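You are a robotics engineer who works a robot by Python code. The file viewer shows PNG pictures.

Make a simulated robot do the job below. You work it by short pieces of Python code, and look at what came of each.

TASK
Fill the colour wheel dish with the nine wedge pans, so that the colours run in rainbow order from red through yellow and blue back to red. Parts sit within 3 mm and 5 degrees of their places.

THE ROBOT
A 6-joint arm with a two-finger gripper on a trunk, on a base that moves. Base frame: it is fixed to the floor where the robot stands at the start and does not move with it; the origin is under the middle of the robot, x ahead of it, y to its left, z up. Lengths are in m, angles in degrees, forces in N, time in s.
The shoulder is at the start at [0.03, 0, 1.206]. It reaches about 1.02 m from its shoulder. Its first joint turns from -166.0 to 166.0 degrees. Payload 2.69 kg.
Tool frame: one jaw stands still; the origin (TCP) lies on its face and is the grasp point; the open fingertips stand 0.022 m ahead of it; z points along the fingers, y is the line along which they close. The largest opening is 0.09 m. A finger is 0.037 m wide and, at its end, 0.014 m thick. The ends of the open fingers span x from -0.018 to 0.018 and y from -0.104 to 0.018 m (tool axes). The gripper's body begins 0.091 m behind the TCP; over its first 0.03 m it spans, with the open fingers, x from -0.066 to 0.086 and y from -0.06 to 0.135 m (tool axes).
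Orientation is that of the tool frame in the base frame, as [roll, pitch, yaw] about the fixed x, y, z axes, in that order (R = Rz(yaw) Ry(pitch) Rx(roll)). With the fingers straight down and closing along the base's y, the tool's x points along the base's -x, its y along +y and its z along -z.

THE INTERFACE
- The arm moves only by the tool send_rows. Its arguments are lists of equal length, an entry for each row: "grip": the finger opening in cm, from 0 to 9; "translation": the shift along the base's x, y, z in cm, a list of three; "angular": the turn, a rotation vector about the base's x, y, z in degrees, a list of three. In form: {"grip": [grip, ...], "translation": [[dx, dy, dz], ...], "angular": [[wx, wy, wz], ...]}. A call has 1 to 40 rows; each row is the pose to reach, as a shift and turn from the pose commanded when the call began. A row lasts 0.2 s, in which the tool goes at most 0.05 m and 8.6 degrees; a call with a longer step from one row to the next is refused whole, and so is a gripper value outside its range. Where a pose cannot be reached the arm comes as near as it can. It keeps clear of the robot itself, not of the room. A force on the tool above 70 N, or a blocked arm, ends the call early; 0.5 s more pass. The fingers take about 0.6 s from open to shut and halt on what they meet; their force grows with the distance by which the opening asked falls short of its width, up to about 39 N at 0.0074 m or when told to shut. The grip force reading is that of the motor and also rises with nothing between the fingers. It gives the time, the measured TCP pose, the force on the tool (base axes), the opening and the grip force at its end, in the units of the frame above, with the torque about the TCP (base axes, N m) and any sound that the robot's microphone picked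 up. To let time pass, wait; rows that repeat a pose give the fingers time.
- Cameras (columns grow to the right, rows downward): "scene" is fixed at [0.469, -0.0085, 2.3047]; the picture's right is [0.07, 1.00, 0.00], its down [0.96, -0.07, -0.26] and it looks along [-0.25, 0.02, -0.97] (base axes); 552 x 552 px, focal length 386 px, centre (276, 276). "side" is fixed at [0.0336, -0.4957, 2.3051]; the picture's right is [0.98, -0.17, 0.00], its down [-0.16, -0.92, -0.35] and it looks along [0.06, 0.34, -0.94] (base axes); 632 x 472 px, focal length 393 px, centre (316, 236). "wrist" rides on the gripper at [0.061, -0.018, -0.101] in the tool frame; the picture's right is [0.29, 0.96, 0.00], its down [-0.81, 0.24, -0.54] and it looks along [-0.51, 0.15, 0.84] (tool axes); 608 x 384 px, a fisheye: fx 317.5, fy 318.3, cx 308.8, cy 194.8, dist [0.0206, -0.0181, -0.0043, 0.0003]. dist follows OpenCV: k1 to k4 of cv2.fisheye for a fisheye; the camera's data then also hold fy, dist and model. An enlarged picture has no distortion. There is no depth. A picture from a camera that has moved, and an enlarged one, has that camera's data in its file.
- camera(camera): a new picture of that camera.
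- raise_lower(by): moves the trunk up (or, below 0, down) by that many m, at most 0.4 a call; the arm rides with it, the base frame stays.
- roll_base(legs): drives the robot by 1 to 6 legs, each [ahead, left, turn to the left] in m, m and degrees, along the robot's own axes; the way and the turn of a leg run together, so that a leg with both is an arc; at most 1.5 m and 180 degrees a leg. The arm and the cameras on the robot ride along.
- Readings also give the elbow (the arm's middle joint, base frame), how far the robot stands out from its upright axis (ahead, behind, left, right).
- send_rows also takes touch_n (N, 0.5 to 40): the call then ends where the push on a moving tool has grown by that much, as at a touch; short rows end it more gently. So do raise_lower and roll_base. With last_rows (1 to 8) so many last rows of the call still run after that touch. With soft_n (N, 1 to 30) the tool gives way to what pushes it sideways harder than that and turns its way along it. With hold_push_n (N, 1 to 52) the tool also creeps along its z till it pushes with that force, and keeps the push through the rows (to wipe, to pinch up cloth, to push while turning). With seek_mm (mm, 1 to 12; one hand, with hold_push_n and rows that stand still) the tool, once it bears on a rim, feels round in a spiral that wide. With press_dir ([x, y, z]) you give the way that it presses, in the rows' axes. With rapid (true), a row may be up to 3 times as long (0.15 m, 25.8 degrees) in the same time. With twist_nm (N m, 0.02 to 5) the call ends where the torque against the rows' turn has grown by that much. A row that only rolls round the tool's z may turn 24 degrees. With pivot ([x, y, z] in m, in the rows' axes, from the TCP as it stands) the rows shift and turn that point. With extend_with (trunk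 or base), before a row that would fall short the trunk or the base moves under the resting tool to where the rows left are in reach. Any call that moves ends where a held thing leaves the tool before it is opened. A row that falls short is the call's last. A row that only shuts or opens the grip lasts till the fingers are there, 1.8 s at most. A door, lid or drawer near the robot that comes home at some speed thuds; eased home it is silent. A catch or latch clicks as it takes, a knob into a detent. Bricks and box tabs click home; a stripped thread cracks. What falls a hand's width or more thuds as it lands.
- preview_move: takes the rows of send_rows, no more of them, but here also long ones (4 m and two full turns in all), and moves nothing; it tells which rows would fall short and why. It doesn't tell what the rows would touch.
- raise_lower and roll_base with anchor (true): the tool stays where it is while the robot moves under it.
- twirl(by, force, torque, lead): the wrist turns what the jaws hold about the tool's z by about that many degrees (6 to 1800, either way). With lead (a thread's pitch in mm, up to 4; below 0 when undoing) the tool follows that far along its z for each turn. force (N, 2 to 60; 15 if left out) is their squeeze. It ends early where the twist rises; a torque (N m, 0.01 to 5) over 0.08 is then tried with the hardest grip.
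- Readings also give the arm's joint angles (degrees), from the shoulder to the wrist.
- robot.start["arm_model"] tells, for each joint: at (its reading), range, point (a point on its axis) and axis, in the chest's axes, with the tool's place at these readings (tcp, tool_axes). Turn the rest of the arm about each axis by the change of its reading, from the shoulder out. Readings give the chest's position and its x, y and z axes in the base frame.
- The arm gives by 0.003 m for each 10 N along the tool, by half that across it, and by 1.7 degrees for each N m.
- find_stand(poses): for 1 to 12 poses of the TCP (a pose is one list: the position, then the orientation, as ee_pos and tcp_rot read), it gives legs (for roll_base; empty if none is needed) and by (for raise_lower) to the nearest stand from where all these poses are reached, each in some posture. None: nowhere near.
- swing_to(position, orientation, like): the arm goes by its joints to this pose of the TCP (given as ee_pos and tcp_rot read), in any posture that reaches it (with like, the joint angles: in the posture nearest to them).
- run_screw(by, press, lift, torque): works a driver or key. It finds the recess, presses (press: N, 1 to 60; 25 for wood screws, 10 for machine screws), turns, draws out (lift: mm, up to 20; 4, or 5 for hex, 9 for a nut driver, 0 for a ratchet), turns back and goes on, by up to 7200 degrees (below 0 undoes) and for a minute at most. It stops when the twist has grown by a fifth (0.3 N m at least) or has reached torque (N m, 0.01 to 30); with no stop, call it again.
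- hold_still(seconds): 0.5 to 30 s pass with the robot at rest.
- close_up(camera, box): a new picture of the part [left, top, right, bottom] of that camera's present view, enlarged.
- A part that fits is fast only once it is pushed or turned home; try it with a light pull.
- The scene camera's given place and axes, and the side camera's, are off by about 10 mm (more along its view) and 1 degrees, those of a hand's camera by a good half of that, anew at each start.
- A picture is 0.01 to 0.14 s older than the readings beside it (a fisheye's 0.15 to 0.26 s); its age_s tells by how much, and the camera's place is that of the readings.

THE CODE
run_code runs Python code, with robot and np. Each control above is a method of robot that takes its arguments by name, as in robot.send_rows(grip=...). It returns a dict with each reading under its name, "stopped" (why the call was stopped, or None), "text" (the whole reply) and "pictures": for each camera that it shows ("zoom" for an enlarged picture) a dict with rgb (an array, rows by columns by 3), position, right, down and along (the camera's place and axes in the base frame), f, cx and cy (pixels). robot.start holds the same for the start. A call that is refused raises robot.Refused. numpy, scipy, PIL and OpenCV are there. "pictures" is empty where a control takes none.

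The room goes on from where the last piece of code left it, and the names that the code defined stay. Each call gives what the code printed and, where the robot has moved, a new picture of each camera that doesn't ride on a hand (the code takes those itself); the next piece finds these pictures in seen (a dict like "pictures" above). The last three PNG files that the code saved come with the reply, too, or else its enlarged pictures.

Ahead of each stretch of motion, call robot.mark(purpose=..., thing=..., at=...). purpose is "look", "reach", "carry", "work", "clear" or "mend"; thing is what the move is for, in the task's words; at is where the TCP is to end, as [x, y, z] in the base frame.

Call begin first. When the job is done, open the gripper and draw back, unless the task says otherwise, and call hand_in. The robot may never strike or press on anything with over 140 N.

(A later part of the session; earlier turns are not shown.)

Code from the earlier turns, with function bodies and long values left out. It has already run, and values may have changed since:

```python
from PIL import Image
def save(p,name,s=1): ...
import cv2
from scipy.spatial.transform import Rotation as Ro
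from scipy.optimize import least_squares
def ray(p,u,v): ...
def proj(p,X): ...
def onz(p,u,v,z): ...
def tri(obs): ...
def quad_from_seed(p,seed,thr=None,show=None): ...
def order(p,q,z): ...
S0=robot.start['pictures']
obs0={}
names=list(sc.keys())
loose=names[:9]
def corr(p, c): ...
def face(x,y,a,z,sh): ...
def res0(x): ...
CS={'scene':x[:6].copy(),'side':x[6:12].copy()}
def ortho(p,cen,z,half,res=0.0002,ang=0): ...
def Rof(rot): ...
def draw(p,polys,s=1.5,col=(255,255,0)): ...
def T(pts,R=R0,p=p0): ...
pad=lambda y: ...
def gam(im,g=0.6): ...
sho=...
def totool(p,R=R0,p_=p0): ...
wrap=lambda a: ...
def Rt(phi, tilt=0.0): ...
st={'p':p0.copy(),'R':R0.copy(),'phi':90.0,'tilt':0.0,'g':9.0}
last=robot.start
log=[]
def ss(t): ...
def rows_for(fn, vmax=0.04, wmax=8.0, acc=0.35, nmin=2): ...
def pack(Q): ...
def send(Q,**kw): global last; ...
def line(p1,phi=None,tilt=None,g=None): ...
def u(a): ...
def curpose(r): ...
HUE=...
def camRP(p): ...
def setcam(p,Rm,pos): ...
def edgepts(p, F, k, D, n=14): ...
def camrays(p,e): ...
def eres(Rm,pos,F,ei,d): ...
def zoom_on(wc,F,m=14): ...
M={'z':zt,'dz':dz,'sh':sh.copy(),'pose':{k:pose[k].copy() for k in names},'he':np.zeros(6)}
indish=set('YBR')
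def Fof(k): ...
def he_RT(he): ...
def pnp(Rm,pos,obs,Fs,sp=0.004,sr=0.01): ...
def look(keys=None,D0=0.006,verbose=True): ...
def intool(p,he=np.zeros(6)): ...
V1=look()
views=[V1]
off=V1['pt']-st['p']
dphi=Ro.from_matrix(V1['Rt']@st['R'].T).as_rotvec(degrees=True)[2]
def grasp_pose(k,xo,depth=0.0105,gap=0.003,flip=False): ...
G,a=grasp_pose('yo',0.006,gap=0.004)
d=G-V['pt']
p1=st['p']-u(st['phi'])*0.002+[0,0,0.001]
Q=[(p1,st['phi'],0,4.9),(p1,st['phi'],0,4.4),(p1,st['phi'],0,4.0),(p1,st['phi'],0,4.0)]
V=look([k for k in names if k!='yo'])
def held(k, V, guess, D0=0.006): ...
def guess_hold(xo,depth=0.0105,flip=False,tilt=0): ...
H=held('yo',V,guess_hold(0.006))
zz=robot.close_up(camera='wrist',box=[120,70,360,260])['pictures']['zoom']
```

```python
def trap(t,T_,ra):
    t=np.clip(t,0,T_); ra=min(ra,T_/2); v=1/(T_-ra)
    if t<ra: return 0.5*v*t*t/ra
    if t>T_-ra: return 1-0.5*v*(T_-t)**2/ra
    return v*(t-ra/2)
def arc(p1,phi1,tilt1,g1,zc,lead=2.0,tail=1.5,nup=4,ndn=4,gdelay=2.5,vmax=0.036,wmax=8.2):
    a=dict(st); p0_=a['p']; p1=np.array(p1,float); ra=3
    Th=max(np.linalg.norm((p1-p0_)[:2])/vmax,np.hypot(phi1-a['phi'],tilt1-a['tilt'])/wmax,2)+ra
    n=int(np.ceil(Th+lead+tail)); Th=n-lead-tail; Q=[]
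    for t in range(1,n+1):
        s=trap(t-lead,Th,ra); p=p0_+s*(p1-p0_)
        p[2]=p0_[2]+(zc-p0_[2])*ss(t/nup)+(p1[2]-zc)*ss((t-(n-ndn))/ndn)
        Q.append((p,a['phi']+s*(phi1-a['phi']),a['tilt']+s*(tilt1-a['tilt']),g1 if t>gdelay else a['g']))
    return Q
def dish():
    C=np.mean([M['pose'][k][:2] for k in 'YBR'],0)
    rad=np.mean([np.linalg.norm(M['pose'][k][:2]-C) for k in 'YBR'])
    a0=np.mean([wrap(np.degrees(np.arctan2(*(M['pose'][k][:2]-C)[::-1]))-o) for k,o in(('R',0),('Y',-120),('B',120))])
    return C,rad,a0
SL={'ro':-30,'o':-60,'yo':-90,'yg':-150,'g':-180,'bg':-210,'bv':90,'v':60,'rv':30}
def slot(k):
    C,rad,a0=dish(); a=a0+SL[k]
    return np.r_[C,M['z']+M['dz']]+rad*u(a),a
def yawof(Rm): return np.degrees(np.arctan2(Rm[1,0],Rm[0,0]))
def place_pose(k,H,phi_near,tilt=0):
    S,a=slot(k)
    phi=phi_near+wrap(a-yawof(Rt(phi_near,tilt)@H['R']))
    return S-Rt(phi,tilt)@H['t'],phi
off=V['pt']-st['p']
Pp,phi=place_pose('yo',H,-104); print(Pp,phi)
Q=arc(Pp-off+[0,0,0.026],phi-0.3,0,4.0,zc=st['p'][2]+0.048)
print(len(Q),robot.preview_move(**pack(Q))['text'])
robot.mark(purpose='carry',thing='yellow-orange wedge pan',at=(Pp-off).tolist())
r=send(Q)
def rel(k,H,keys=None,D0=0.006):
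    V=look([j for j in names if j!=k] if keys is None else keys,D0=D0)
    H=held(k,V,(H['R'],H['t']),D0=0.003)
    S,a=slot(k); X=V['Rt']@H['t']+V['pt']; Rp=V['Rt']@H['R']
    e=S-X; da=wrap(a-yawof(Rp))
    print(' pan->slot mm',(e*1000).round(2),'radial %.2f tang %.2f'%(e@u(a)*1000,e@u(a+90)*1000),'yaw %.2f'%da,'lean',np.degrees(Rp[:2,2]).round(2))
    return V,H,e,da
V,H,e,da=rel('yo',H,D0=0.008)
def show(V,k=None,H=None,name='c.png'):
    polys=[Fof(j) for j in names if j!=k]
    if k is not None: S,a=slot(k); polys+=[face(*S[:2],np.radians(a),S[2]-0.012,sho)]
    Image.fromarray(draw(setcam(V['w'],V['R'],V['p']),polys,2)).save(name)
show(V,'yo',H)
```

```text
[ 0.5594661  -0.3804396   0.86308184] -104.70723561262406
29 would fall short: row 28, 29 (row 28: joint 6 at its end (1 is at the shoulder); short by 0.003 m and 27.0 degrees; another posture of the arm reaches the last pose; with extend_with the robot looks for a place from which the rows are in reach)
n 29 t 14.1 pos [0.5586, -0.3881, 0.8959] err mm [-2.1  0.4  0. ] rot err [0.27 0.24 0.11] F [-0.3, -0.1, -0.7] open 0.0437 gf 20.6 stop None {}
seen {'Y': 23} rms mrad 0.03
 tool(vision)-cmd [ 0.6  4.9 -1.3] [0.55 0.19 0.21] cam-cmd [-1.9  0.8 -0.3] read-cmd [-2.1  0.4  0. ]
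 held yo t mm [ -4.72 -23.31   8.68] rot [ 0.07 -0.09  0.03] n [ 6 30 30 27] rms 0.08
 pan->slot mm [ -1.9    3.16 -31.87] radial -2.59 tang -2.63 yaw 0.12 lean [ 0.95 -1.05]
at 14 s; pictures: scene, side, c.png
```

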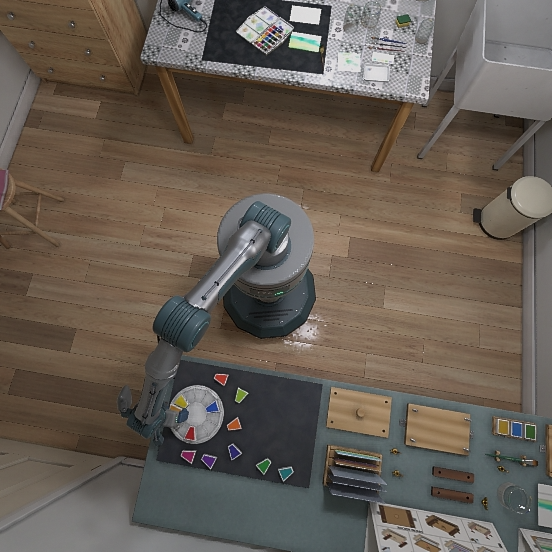

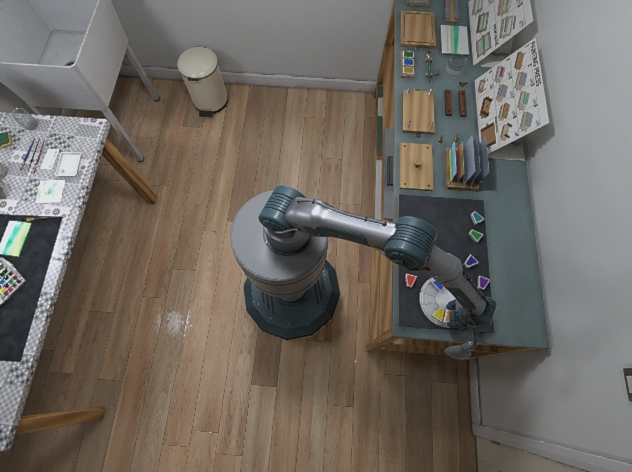

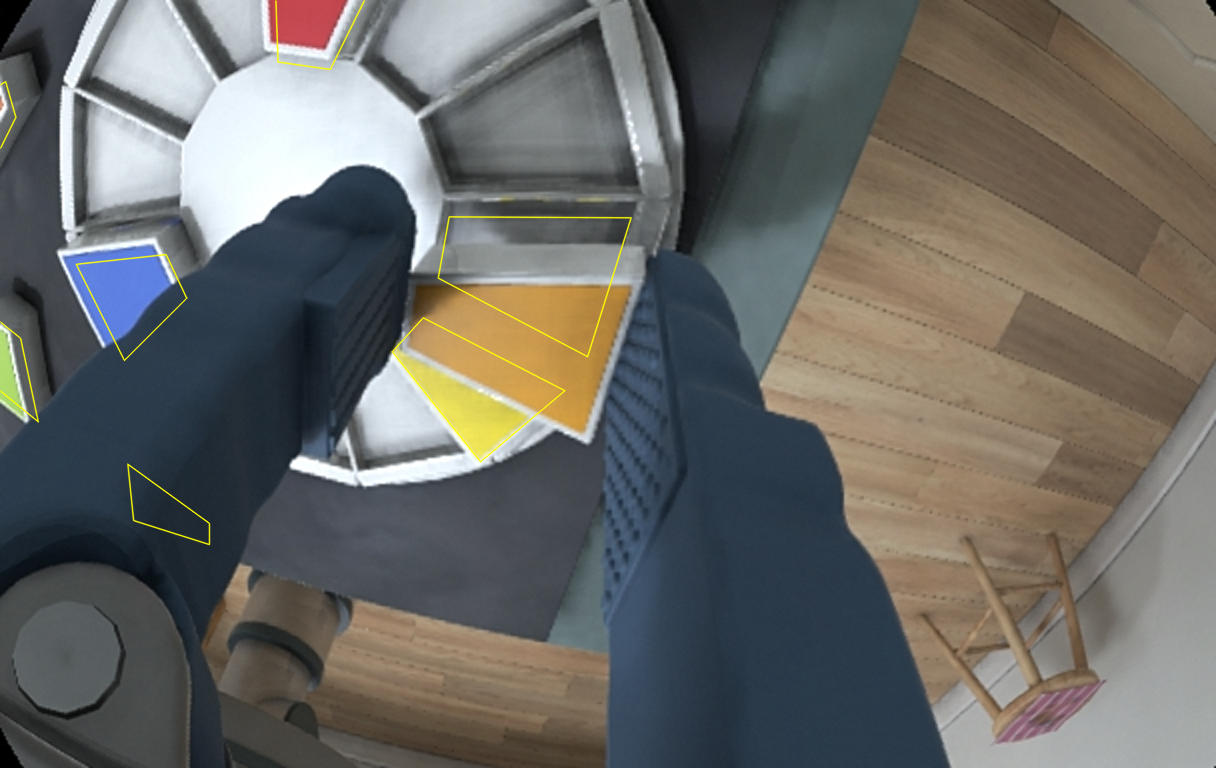

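```python
import inspect
def pack(Q):
    A=[];prev=np.zeros(3)
    for q in Q:
        v=Ro.from_matrix(Rt(q[1],q[2])@st['R'].T).as_rotvec(degrees=True); n=np.linalg.norm(v)
        if n>1e-6:
            v2=v*(n-360)/n
            if np.linalg.norm(v2-prev)<np.linalg.norm(v-prev): v=v2
        A.append([float(a) for a in v]); prev=v
    return dict(grip=[float(q[3]) for q in Q],translation=[[float(a) for a in (q[0]-st['p'])*100] for q in Q],angular=A)
def zoom_on(wc,F,m=14):
    if ((F-wc['position'])@wc['along']).min()<0.02: return None
    P=np.concatenate([F[i]+np.linspace(0,1,12)[:,None]*(F[(i+1)%4]-F[i]) for i in range(4)])
    uv=proj(wc,P); ok=(uv[:,0]>0)&(uv[:,0]<608)&(uv[:,1]>0)&(uv[:,1]<384)
    if ok.sum()<10: return None
    uv=uv[ok]; lo=uv.min(0)-m; hi=uv.max(0)+m; c=(lo+hi)/2
    h=max((hi-lo).max()/2,40)
    box=[int(max(0,c[0]-h)),int(max(0,c[1]-h)),int(min(608,c[0]+h)),int(min(384,c[1]+h))]
    try: return robot.close_up(camera='wrist',box=box)['pictures']['zoom']
    except robot.Refused as e: return None
def edgepts(p,F,k,D,n=14):
    im=p['rgb'].astype(np.float32); H,W=im.shape[:2]; q=proj(p,F); cen=q.mean(0); out=[]
    ssx=np.arange(-D,D+0.01,0.5)
    for i in range(4):
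        a,b=q[i],q[(i+1)%4]; L=np.linalg.norm(b-a); t=(b-a)/L; nr=np.array([t[1],-t[0]])
        if nr@(a-cen)<0: nr=-nr
        for s in np.linspace(0.1,0.9,n if i else int(n*0.7)):
            P=a+s*(b-a)+ssx[:,None]*nr
            ok=(P[:,0]>1)&(P[:,0]<W-2)&(P[:,1]>1)&(P[:,1]<H-2)
            if ok.sum()<20: continue
            P=P[ok]; sx=ssx[ok]
            val=cv2.remap(im,P[None,:,0].astype(np.float32),P[None,:,1].astype(np.float32),cv2.INTER_LINEAR)
            hsv=cv2.cvtColor(val/255,cv2.COLOR_RGB2HSV)[0]; val=val[0]
            col=(np.abs(wrap(hsv[:,0]-HUE[k]))<11)&(hsv[:,1]>0.4)&(hsv[:,2]>(0.5 if k=='B' else 0.2))
            wh=(hsv[:,1]<0.27)&(hsv[:,2]>0.33)
            best=None
            for j in np.where(col[:-1]&~col[1:])[0]:
                if j<5 or not col[j-5:j].all() or j+12>=len(col): continue
                if not wh[j+1:j+13].any(): continue
                g=val[j-5:j+13].min(1); lo=g[:2].mean(); jm=np.argmax(g); hi=g[jm]
                if hi-lo<30: continue
                idx=np.where(g[:jm+1]<(lo+hi)/2)[0]
                if len(idx)==0 or idx[-1]>=jm: continue
                i0=idx[-1]; f=((lo+hi)/2-g[i0])/(g[i0+1]-g[i0]); jj=j-5+i0
                c=(abs(sx[jj]),P[jj]+f*(P[jj+1]-P[jj]))
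                if best is None or c[0]<best[0]: best=c
            if best is not None: out.append((i,*best[1]))
    return np.array(out).reshape(-1,3)
def pnp(Rm,pos,obs,Fs,sp=0.004,sr=0.01):
    def f(v):
        R2=Ro.from_rotvec(v[3:]).as_matrix()@Rm
        return np.concatenate([eres(R2,pos+v[:3],Fs[k],*obs[k])/0.001 for k in obs]+[v[:3]/sp*0.3,v[3:]/sr*0.3])
    s=least_squares(f,np.zeros(6),loss='soft_l1',x_scale=0.001)
    s=least_squares(f,s.x,loss='cauchy',x_scale=0.001)
    return Ro.from_rotvec(s.x[3:]).as_matrix()@Rm,pos+s.x[:3],s.fun[:-6]
V,H,e,da=rel('yo',H,D0=0.010)
show(V,'yo',H)
zz=robot.close_up(camera='wrist',box=[170,30,370,230])['pictures']['zoom']
S,a=slot('yo')
Image.fromarray(gam(draw(setcam(zz,V['R'],V['p']),[face(*S[:2],np.radians(a+0),S[2]-0.012,sho)]+[face(*slot('o')[0][:2],np.radians(a+30),S[2]-0.012,sho)],2),0.7)).save('a.png')
```

```text
seen {'yg': 26, 'o': 47, 'Y': 22, 'B': 36, 'R': 22} rms mrad 0.46
 tool(vision)-cmd [-3.7  6.8 -6.4] [0.11 0.21 0.51] cam-cmd [-1.9  0.8 -0.3] read-cmd [-2.1  0.4  0. ]
 held yo t mm [ -4.71 -23.33   8.66] rot [-0.04  0.03 -0.01] n [ 9 30 30 29] rms 0.07
 pan->slot mm [  2.51   1.3  -26.56] radial -1.89 tang 2.11 yaw -0.19 lean [ 0.95 -0.57]
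at 14 s; pictures: c.png, a.png
```

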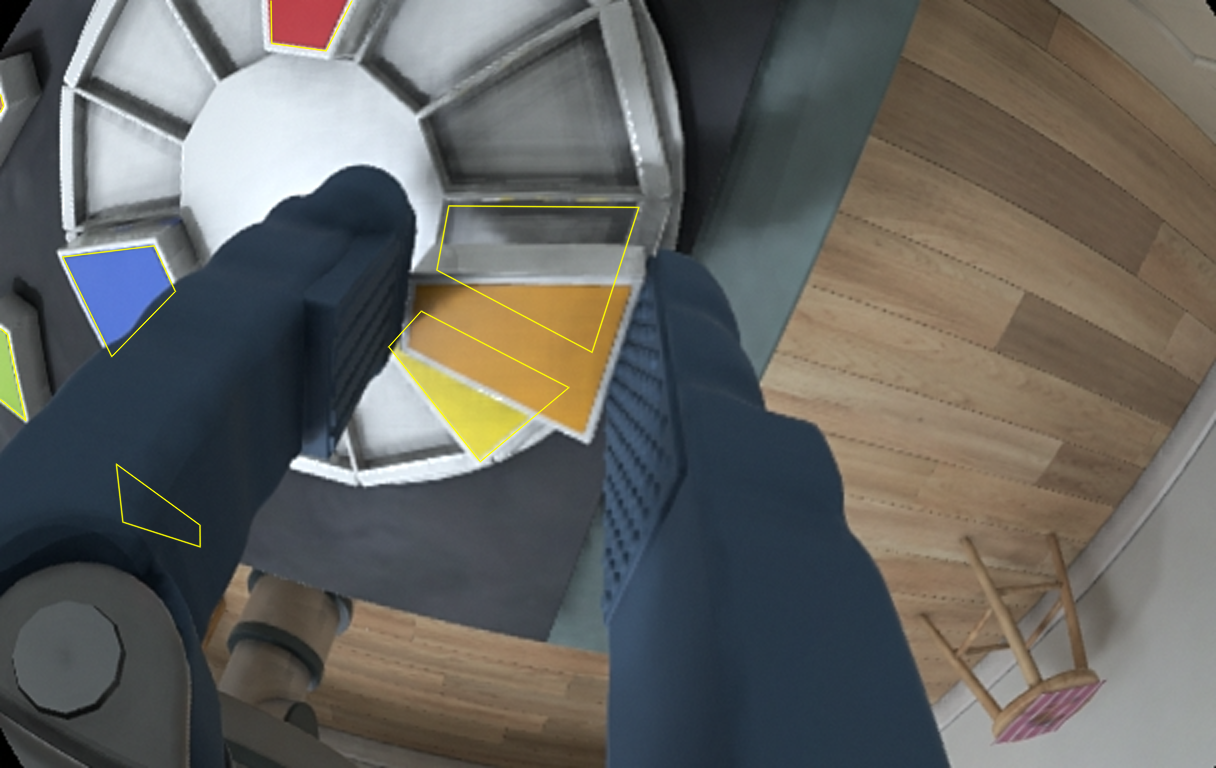

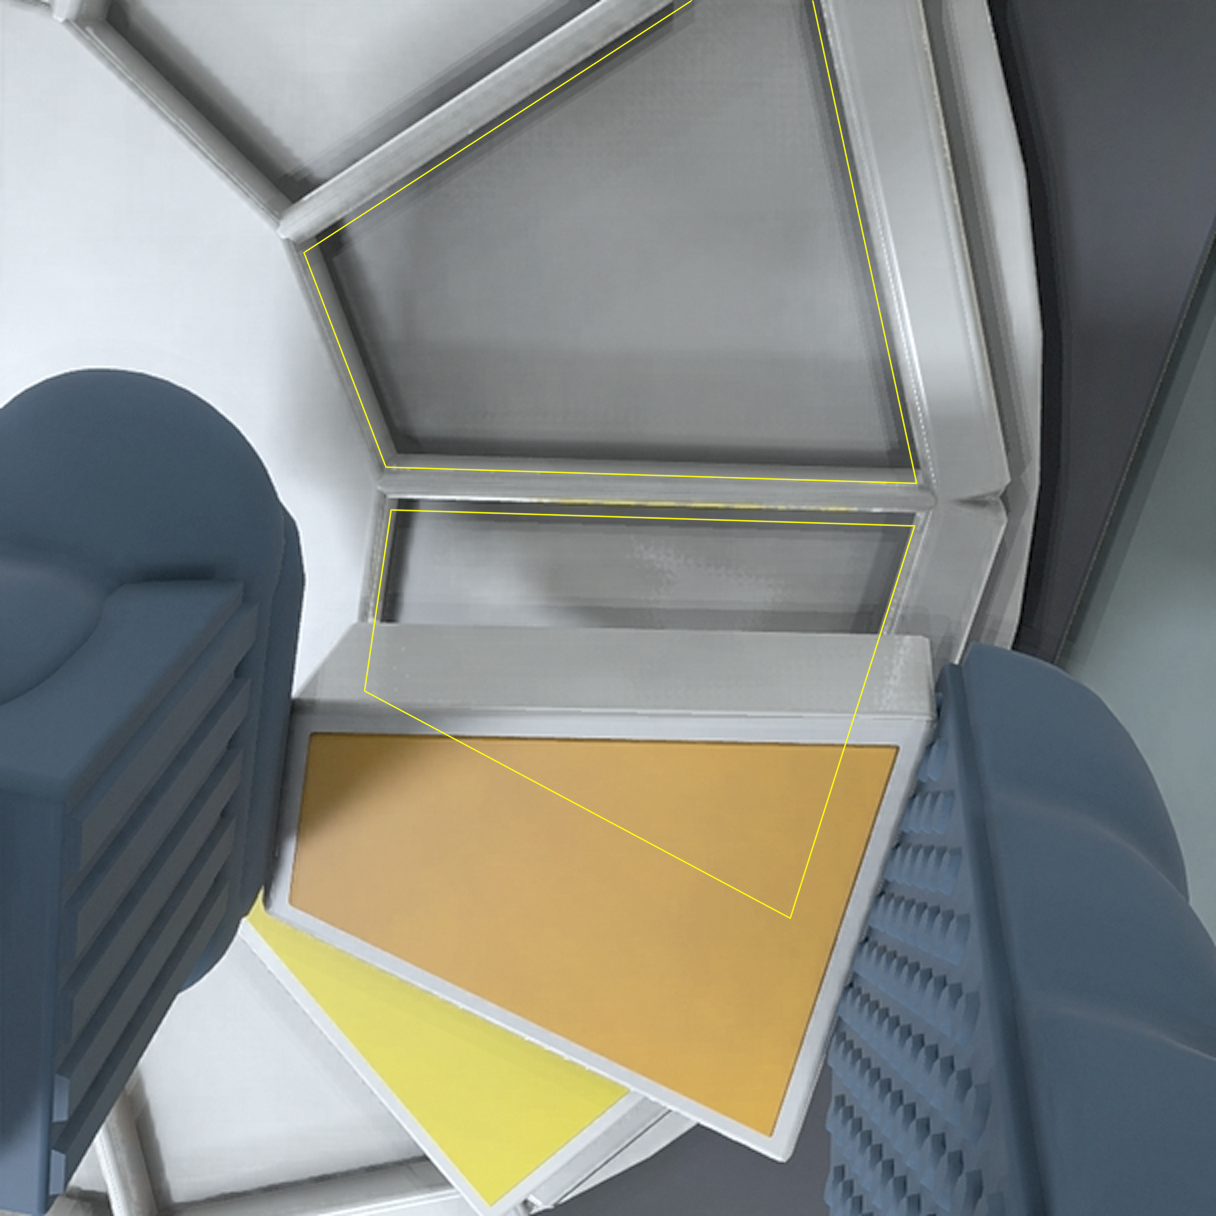

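```python
views.append(V)
def bundle(views):
    nv=len(views)
    def unp(x): return x[:6],x[6:12],x[12],x[13:16],x[16:16+36].reshape(12,3),x[52:52+6*nv].reshape(nv,6),x[-1]
    P0_=np.array([M0['pose'][k] for k in names])
    def f(x):
        c1,c2,dz_,sh_,ps,vs,b=unp(x); r=[]
        Fs={k:face(*ps[i],M['z']+(dz_ if k not in loose else 0),sh_) for i,k in enumerate(names)}
        shb=sh_+b*np.array([2,1.53,2.6])
        for i,k in enumerate(names):
            Fb=face(*ps[i],M['z']+(dz_ if k not in loose else 0),shb)
            for j,c in enumerate((c1,c2)):
                p,q=obs0[k][j]; r.append(((proj(corr(p,c),Fb)-q)/0.15).ravel())
        r+=[(c1-CS['scene'])/np.r_[[.003]*3,[.003]*3],(c2-CS['side'])/np.r_[[.003]*3,[.003]*3]]
        r.append((ps[:,:2]-P0_[:,:2]).mean(0)/1e-5); r.append([(np.linalg.norm(ps[8,:2]-ps[0,:2])-np.linalg.norm(P0_[8,:2]-P0_[0,:2]))/1e-4,(ps[:,2]-P0_[:,2]).mean()/1e-3])
        for V,v in zip(views,vs):
            R2=Ro.from_rotvec(v[3:]).as_matrix()@V['R']
            for k,o in V['obs'].items():
                if k in loose and k in V['indish']: continue
                r.append(eres(R2,V['p']+v[:3],Fs[k],*o)/0.0005)
        return np.concatenate(r)
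    x0=np.r_[CS['scene'],CS['side'],M['dz'],M['sh'],P0_.ravel(),np.zeros(6*nv),0]
    s=least_squares(f,x0,loss='soft_l1',x_scale=0.001,max_nfev=30)
    return unp(s.x),np.sqrt(np.mean(s.fun**2))
import copy
M0=copy.deepcopy(M)
(c1,c2,dz_,sh_,ps,vs,b),rms=bundle(views)
print(rms,dz_,sh_,b,vs.round(4)); print(((ps-np.array([M0['pose'][k] for k in names]))*[1000,1000,57.3]).round(2))
```

```text
0.37950767988736284 0.008243428573302746 [0.0407688  0.01451258 0.03635122] -9.680382710442781e-05 [[-0.0001  0.0002  0.0003 -0.0006  0.0003 -0.0001]
 [-0.0002  0.0003  0.0002 -0.0013 -0.0001 -0.0003]
 [-0.0003  0.0003  0.0002 -0.0018 -0.001  -0.0007]
 [-0.0003  0.0002  0.0004 -0.0016 -0.0003 -0.0014]]
[[-0.02  0.02  0.07]
 [-0.01  0.06  0.07]
 [ 0.02  0.04 -0.  ]
 [ 0.03  0.01  0.01]
 [ 0.03 -0.02 -0.01]
 [ 0.02 -0.04 -0.04]
 [ 0.04 -0.06  0.  ]
 [ 0.02 -0.02 -0.01]
 [ 0.02 -0.03 -0.  ]
 [-0.04  0.04  0.03]
 [-0.03  0.01 -0.01]
 [-0.09 -0.01 -0.05]]
at 14 s; pictures: none, as the robot has not moved
```

```python
M['dz']=dz_; M['sh']=sh_.copy(); M['pose']={k:ps[i].copy() for i,k in enumerate(names)}; CS={'scene':c1.copy(),'side':c2.copy()}
def rel(k,H,keys=None,D0=0.006):
    V=look([j for j in names if j!=k] if keys is None else keys,D0=D0)
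    H=held(k,V,(H['R'],H['t']),D0=0.003)
    S,a=slot(k); Rp=V['Rt']@H['R']; X=V['Rt']@H['t']+V['pt']
    X[:2]-=0.016*Rp[:2,2]
    e=S-X; da=wrap(a-yawof(Rp))
    print(' pan->slot mm',(e*1000).round(2),'radial %.2f tang %.2f'%(e@u(a)*1000,e@u(a+90)*1000),'yaw %.2f'%da,'lean',np.degrees(Rp[:2,2]).round(2))
    return V,H,e,da
V,H,e,da=rel('yo',H)
def corr_move(e,da,H,h):
    # shift so that the pan is h above its seat, turning about the pan
    phi=st['phi']+da
    return st['p']+e+[0,0,h]+Rt(st['phi'],st['tilt'])@H['t']-Rt(phi,st['tilt'])@H['t'],phi
p1,phi=corr_move(e,da,H,0.0125)
a0_=dict(st)
Q=[(np.r_[(a0_['p']+(p1-a0_['p'])*min(1,s*2))[:2],a0_['p'][2]+(p1[2]-a0_['p'][2])*s],phi,0,4.0) for s in(0.2,0.55,0.85,1)]
r=send(Q,touch_n=4)
V,H,e,da=rel('yo',H)
show(V,'yo',H)
```

```text
seen {'yg': 26, 'o': 47, 'Y': 22, 'B': 36, 'R': 22} rms mrad 0.11
 tool(vision)-cmd [-4.   6.9 -6.1] [0.03 0.17 0.42] cam-cmd [-1.9  0.8 -0.3] read-cmd [-2.1  0.4  0. ]
 held yo t mm [ -4.99 -23.34   9.13] rot [-0.17  0.46 -0.07] n [ 9 30 30 30] rms 0.05
 pan->slot mm [  3.13   1.11 -26.11] radial -1.86 tang 2.75 yaw -0.20 lean [ 0.51 -0.21]
n 4 t 15.4 pos [0.5618, -0.3864, 0.8819] err mm [-2.   1.  -0.4] rot err [0.27 0.24 0.31] F [0.2, 0.2, -0.4] open 0.0437 gf 20.5 stop None {}
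seen {'yg': 12, 'Y': 37, 'B': 32, 'R': 23} rms mrad 0.57
 tool(vision)-cmd [-3.3  6.6 -6.1] [0.05 0.19 0.66] cam-cmd [-2.6  3.4  0.2] read-cmd [-2.   1.  -0.4]
 held yo t mm [ -5.   -23.36   9.14] rot [-0.03  0.02 -0.01] n [ 9 30 30 30] rms 0.06
 pan->slot mm [ -0.58   0.29 -12.48] radial -0.13 tang -0.63 yaw -0.25 lean [ 0.51 -0.19]
at 15 s; pictures: scene, side, c.png
```

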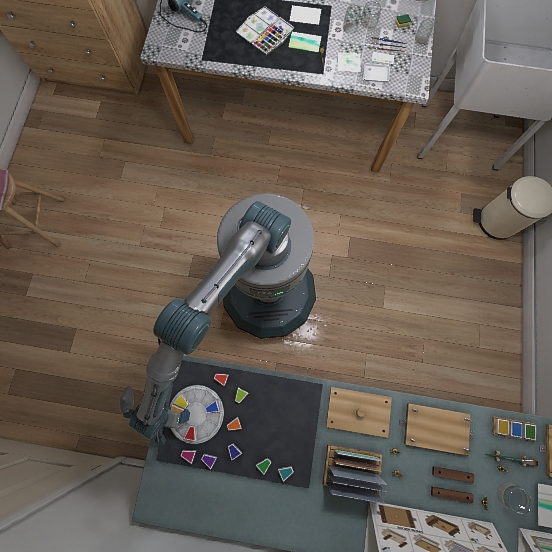

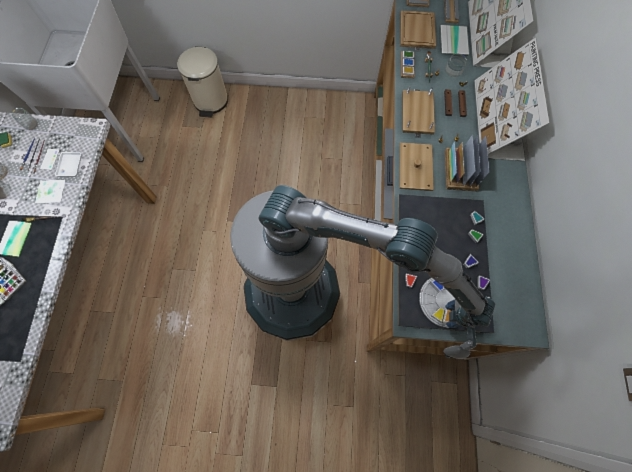

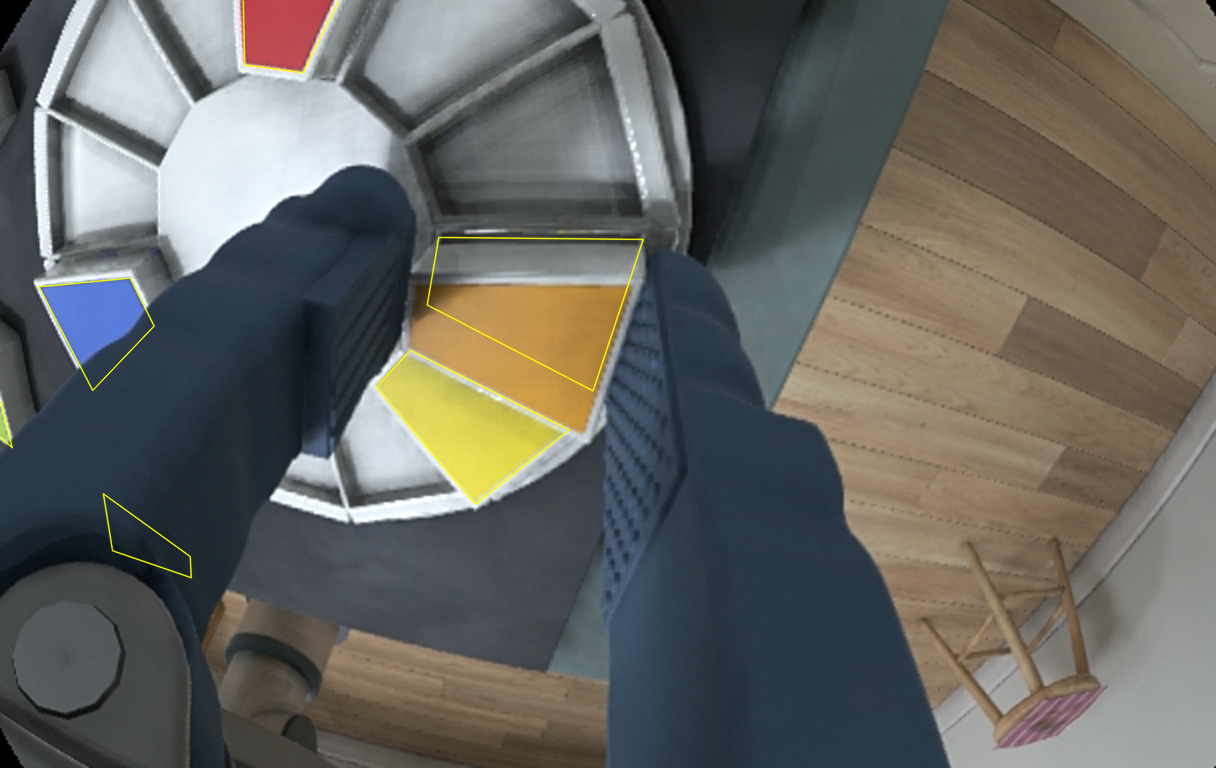

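```python
def down(p1,phi,fr=(0.15,0.4,0.62,0.8,0.92,1),touch=3):
    a=dict(st)
    Q=[(np.r_[(a['p']+(p1-a['p'])*min(1,s*3))[:2],a['p'][2]+(p1[2]-a['p'][2])*s],a['phi']+(phi-a['phi'])*min(1,s*3),a['tilt'],a['g']) for s in fr]
    return send(Q,touch_n=touch)
p1,phi=corr_move(e*[0.8,0.8,1],da*0.5,H,-0.0007)
r=down(p1,phi)
print(r['text'])
V,H,e,da=rel('yo',H)
show(V,'yo',H)
zz=robot.close_up(camera='wrist',box=[150,60,370,280])['pictures']['zoom']; Image.fromarray(gam(draw(zz,[],2),0.7)).save('a.png')
```

```text
n 6 t 17.4 pos [0.5623, -0.3863, 0.8712] err mm [-0.9  0.8  2.1] rot err [ 0.33  0.43 -0.07] F [-1.6, -0.4, -1.0] open 0.0437 gf 20.3 stop stopped in row 6: the force on the tool changed by as much as was asked; the commanded pose now lies on the row's line, as far along as the tool got {}
t: 17.4
ee_pos: [0.5623, -0.3863, 0.8712]
tcp_rot: [-179.8, 0.5, -15.4]
wrist_force: [-1.6, -0.4, -1.0]
ft_torque: [-0.02, -0.01, 0.05]
opening: 0.0437
grip_force: 20.3
joint angles: [36.1, 61.6, 0.0, 76.5, 0.1, 42.1, 159.1]
elbow: [0.3335, -0.22, 1.3638]
joints allow a turn about the tool's z of: [10.0, -330.0]
trunk travel left (down, up): [-0.275, 0.265]
robot x, y, heading: [-0.003, 0.0023, -0.3]
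stands out: [0.651, 0.27, 0.27, 0.518]
chest position: [0.0046, -0.0023, 1.2053]
chest axes: [[1.0, 0.0, -0.0034], [0.0, 1.0, 0.0023], [0.0034, -0.0023, 1.0]]
stopped in row 6: the force on the tool changed by as much as was asked; the commanded pose now lies on the row's line, as far along as the tool got
seen {'Y': 51, 'B': 33, 'R': 23} rms mrad 0.14
 tool(vision)-cmd [-2.3  6.2 -7.2] [0.1  0.26 0.29] cam-cmd [-0.7  1.6 -1.2] read-cmd [0. 0. 0.]
 held yo t mm [ -5.01 -23.36   9.15] rot [ 0.02 -0.02 -0.  ] n [ 9 30 30 30] rms 0.06
 pan->slot mm [-0.27 -0.44 -0.29] radial 0.50 tang -0.15 yaw 0.24 lean [ 0.59 -0.27]
at 17 s; pictures: scene, side, c.png, a.png
```

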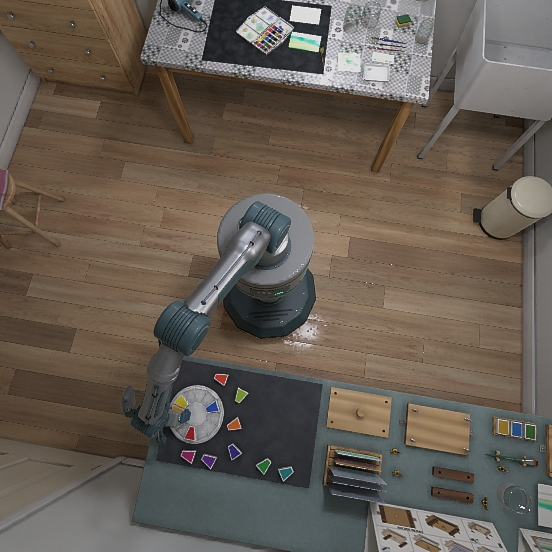

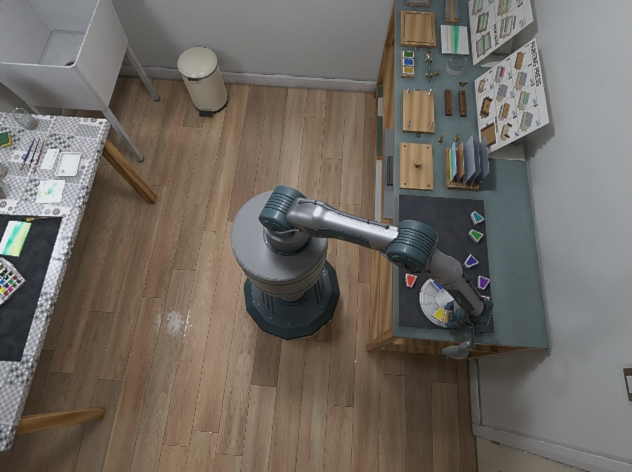

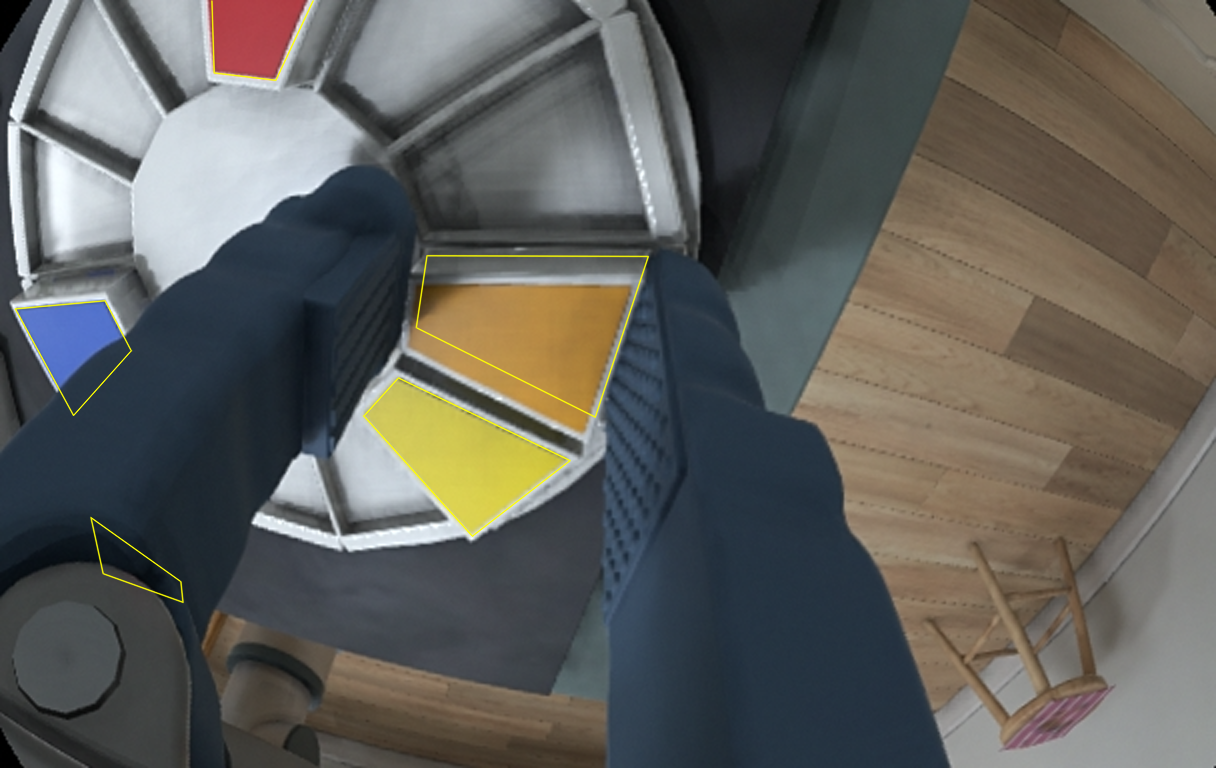

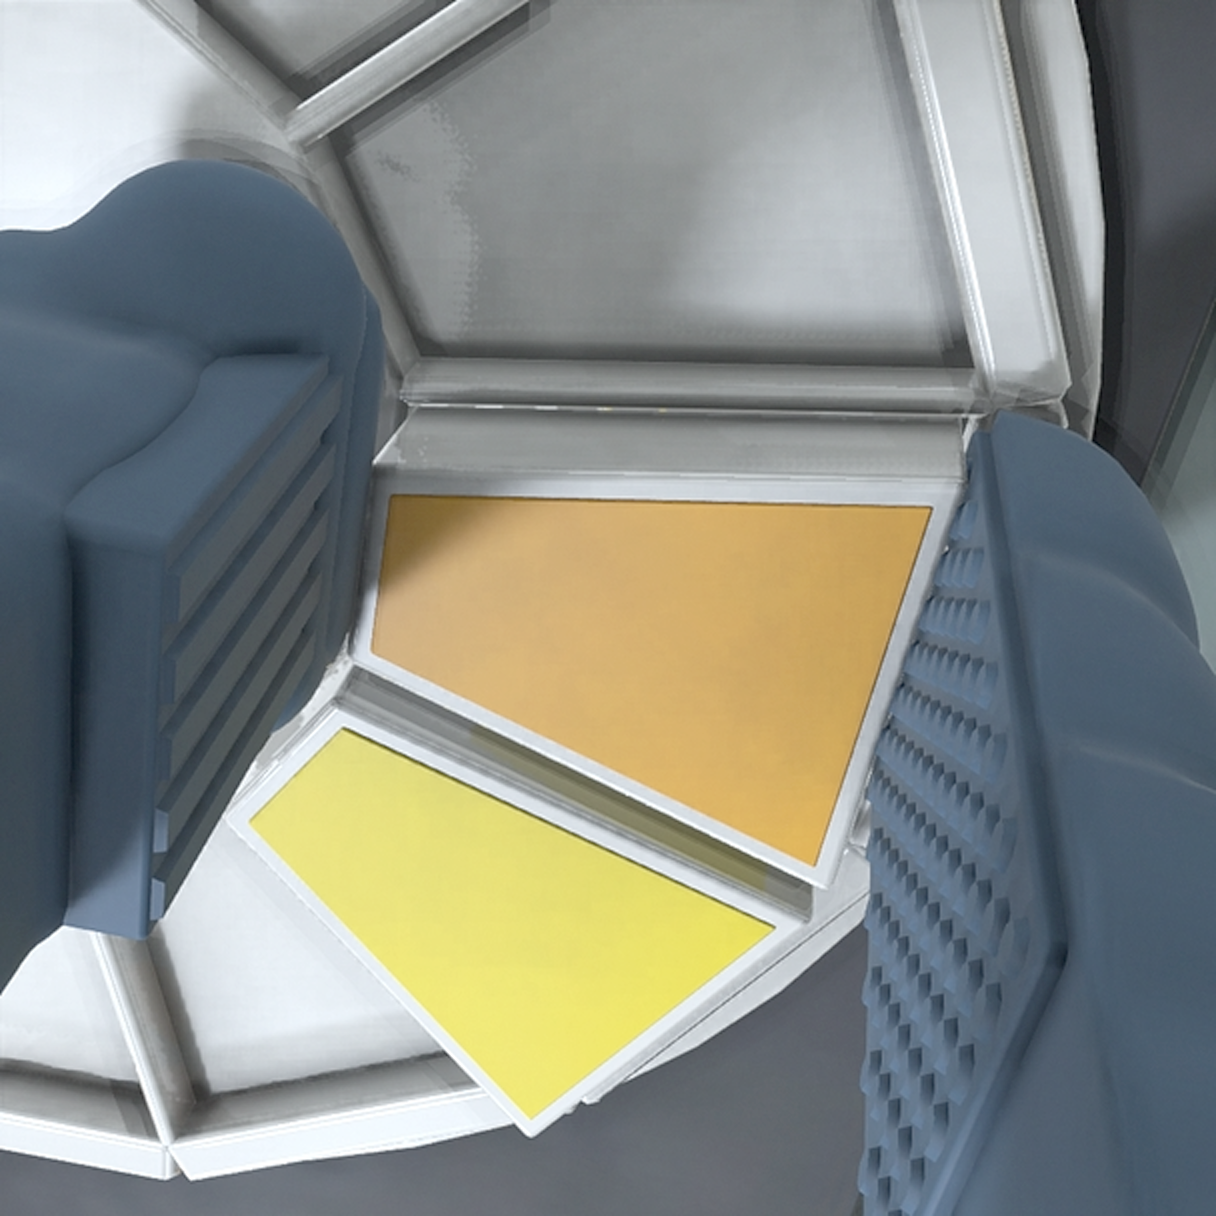

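```python
import re
def send(Q,**kw):
    global last
    p_start=st['p'].copy()
    r=robot.send_rows(**pack(Q),**kw); last=r; log.append(r['text'])
    q=Q[-1]; p=np.array(q[0])
    if r['stopped']:
        m=re.search(r'row (\d+)',r['stopped']); i=int(m.group(1))-1 if m else len(Q)-1
        q=Q[i]; p=(np.array(q[0])+(np.array(Q[i-1][0]) if i else p_start))/2
    st.update(p=p,R=Rt(q[1],q[2]),phi=q[1],tilt=q[2],g=q[3])
    print('n',len(Q),'t',r['t'],'pos',r['ee_pos'],'err mm',((np.array(r['ee_pos'])-p)*1000).round(1),'F',r['wrist_force'],'open',r['opening'],'gf',r['grip_force'],'j7',r['joint angles'][-1],'stop',(r['stopped'] or '')[:60],[l for l in r['text'].split('\n') if 'sound' in l or 'short' in l or 'hear' in l])
    return r
st['p']=np.array([0.5632,-0.3871,0.8698])
M['he']=np.array([-0.0037,-0.0006,-0.001,0,0,0])
V,H,e,da=rel('yo',H)
def seat(k,V,H):
    X=V['Rt']@H['t']+V['pt']; M['pose'][k]=np.array([X[0],X[1],np.radians(yawof(V['Rt']@H['R']))]); indish.add(k)
def release(k,label,g=5.4):
    p1=st['p']+u(st['phi'])*0.0015
    robot.mark(purpose='clear',thing=label,at=p1.tolist())
    return send([(st['p'].copy(),st['phi'],0,g),(p1,st['phi'],0,g)])
LAB={'yo':'yellow-orange','o':'orange','ro':'red-orange','yg':'yellow-green','g':'green','bg':'blue-green','bv':'blue-violet','v':'violet','rv':'red-violet'}
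LAB={k:v+' wedge pan' for k,v in LAB.items()}
PLAN={'o':(True,-0.008),'ro':(False,0.0),'yg':(True,0.008),'bv':(False,-0.005),'rv':(False,0.005),'v':(False,0.0),'bg':(True,-0.008),'g':(False,0.0)}
def gp(k,gap=0.0035):
    flip,xo=PLAN[k]; G,a=grasp_pose(k,xo,depth=0.0133,gap=gap,flip=flip)
    a=(a+100)%360-100
    return G,a
def goto_pick(k,off):
    G,a=gp(k)
    Q=arc(G-off+[0,0,0.019],a-0.4,0,5.7,zc=st['p'][2]+0.034,lead=2,tail=1.0,nup=4,ndn=4)
    pv=robot.preview_move(**pack(Q))['text']
    if 'every row' not in pv: print(pv); return None
    robot.mark(purpose='reach',thing=LAB[k],at=(G-off).tolist())
    send(Q)
    V=look(D0=0.007); print(' to go',((G-V['pt'])*1000).round(1),'yaw',round(wrap(a-yawof(V['Rt'])-(-90)),2) if False else round(wrap(a-np.degrees(np.arctan2(V['Rt'][1,1],V['Rt'][0,1]))),2))
    Image.fromarray(draw(setcam(V['w'],V['R'],V['p']),[Fof(j) for j in names],2)).save('c.png')
    return V
seat('yo',V,H); off=V['pt']-st['p']
release('yo',LAB['yo'])
V=goto_pick('o',off)
```

```text
seen {'Y': 51, 'B': 33, 'R': 24} rms mrad 0.13
 tool(vision)-cmd [-2.3  7.7 -5.8] [0.08 0.24 0.29] cam-cmd [-1.6  2.4  0.2] read-cmd [-0.9  0.8  1.4]
 held yo t mm [ -5.75 -22.49   9.28] rot [ 0.04 -0.    0.02] n [ 9 30 30 28] rms 0.05
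 pan->slot mm [-0.25 -0.46 -0.22] radial 0.51 tang -0.13 yaw 0.26 lean [ 0.57 -0.3 ]
n 2 t 18.2 pos [0.5625, -0.3888, 0.871] err mm [-0.3 -0.3  1.2] F [0.1, -0.1, 0.2] open 0.0533 gf 0.0 j7 158.6 stop  []
n 12 t 21.0 pos [0.625, -0.1957, 0.8805] err mm [-1.8  0.9  0.7] F [-0.4, 0.2, -1.2] open 0.0565 gf 0.1 j7 145.6 stop  []
seen {'yo': 19, 'ro': 51, 'yg': 34, 'o': 48, 'bv': 10, 'v': 51, 'rv': 51, 'B': 18, 'R': 51} rms mrad 0.23
 tool(vision)-cmd [-4.3  9.  -5.4] [-0.27 -0.16  0.18] cam-cmd [-1.6  2.5 -0.3] read-cmd [-1.8  0.9  0.7]
 to go [  2.   -1.3 -19.4] yaw 0.22
at 21 s; pictures: scene, side, c.png
```

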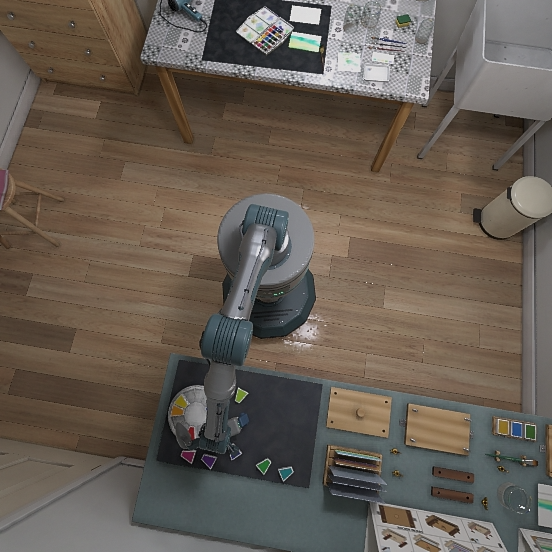

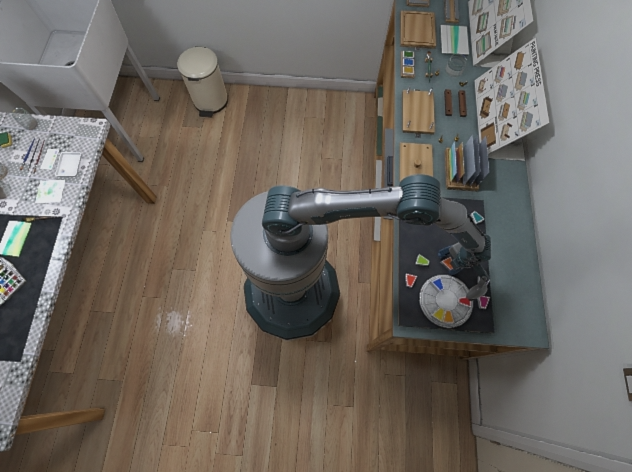

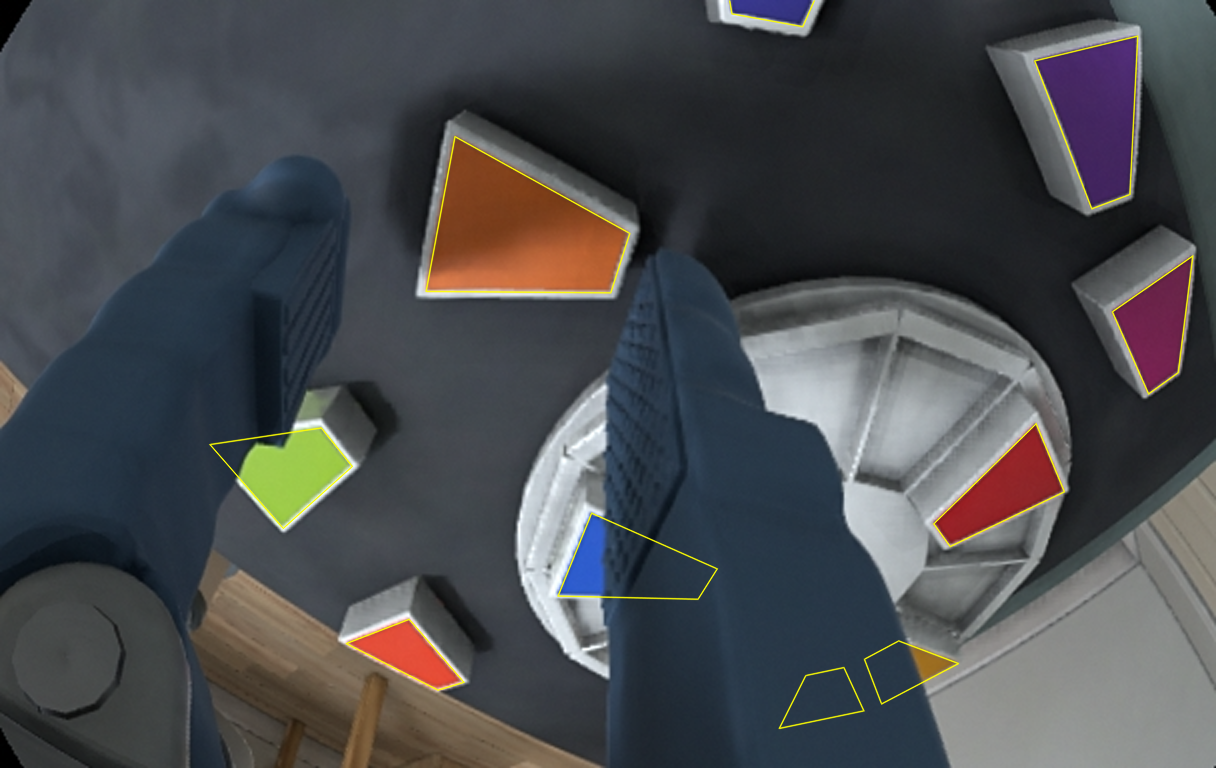

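```python
def toolphi(Rm): return np.degrees(np.arctan2(Rm[1,1],Rm[0,1]))
def pick(k,V):
    G,a=gp(k); d=G-V['pt']; a0=dict(st); phi=st['phi']+wrap(a-toolphi(V['Rt']))
    Q=[(a0['p']+np.r_[d[:2]*min(1,s*2.5),d[2]*s],phi,0,a0['g']) for s in(0.2,0.6,0.9)]
    p1=a0['p']+d; p2=p1-u(phi)*0.0025
    Q+=[(p1,phi,0,5.2),(p2,phi,0,4.6),(p2,phi,0,4.0),(p2,phi,0,4.0)]
    send(Q)
    V=look([j for j in names if j!=k])
    flip,xo=PLAN[k]
    H=held(k,V,guess_hold(xo,0.0133,flip))
    print(' pan in map',(V['Rt']@H['t']+V['pt']-np.r_[M['pose'][k][:2],M['z']]).round(4))
    zz=robot.close_up(camera='wrist',box=[130,70,360,250])['pictures']['zoom']; Image.fromarray(gam(draw(zz,[],1.5),0.7)).save('b.png')
    return V,H
V,H=pick('o',V)
def fixed_check(keys,update=True):
    out={}
    for k in keys:
        F=Fof(k); ob=[]
        for cam in('scene','side'):
            c=proj(corr(S0[cam],CS[cam]),F).mean(0); hw=(46,46) if cam=='scene' else (53,40)
            p=corr(robot.close_up(camera=cam,box=[int(c[0]-hw[0]),int(c[1]-hw[1]),int(c[0]+hw[0]),int(c[1]+hw[1])])['pictures']['zoom'],CS[cam])
            e=edgepts(p,F,k,12)
            if len(e)>=25: ob.append((*camRP(p),e[:,0].astype(int),camrays(p,e)))
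        if not ob: print(k,'hidden'); continue
        z0=F[0,2]
        f=lambda v:np.concatenate([eres(Rm,pos,face(*(M['pose'][k]+v[:3]),z0+v[3],M['sh']),ei,d)/0.0001 for Rm,pos,ei,d in ob]+[[v[3]/(0.01 if len(ob)==2 else 1e-5)]])
        s=least_squares(f,np.zeros(4),loss='soft_l1',x_scale=0.001); P=M['pose'][k]+s.x[:3]
        msg='%s cams %d n %d moved mm %s dz %.1f'%(k,len(ob),len(s.fun),(s.x[:2]*1000).round(2),s.x[3]*1000)
        if k in indish and k in SL:
            S,a=slot(k); e=np.r_[P[:2]-S[:2],0]; msg+=' | off slot radial %.2f tang %.2f yaw %.2f'%(e@u(a)*1000,e@u(a+90)*1000,wrap(np.degrees(P[2])-a))
        print(msg); out[k]=P
        if update and len(ob)==2 and k not in 'YBR': M['pose'][k]=P
    return out
fixed_check(['yo','Y','R']);
```

```text
n 7 t 22.9 pos [0.6257, -0.1952, 0.8598] err mm [-2.4  0.3 -0.6] F [0.3, 1.1, 0.0] open 0.0442 gf 19.0 j7 144.8 stop  []
seen {'ro': 11} rms mrad 0.62
 tool(vision)-cmd [-2.2  0.5 -0.3] [ 0.05 -0.09  0.13] cam-cmd [-3.1  2.1  1.7] read-cmd [-2.4  0.3 -0.6]
 held o t mm [  8.73 -22.56   7.86] rot [ 0.    0.13 -0.19] n [21 30 20 30] rms 0.06
 pan in map [ 0.0031 -0.0091  0.006 ]
yo cams 2 n 103 moved mm [ 0.05 -0.04] dz -0.2 | off slot radial -0.44 tang 0.37 yaw -0.05
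Y cams 2 n 103 moved mm [-0.    0.01] dz -0.1
R cams 2 n 64 moved mm [0.1  0.03] dz 0.2
at 23 s; pictures: scene, side, b.png
```

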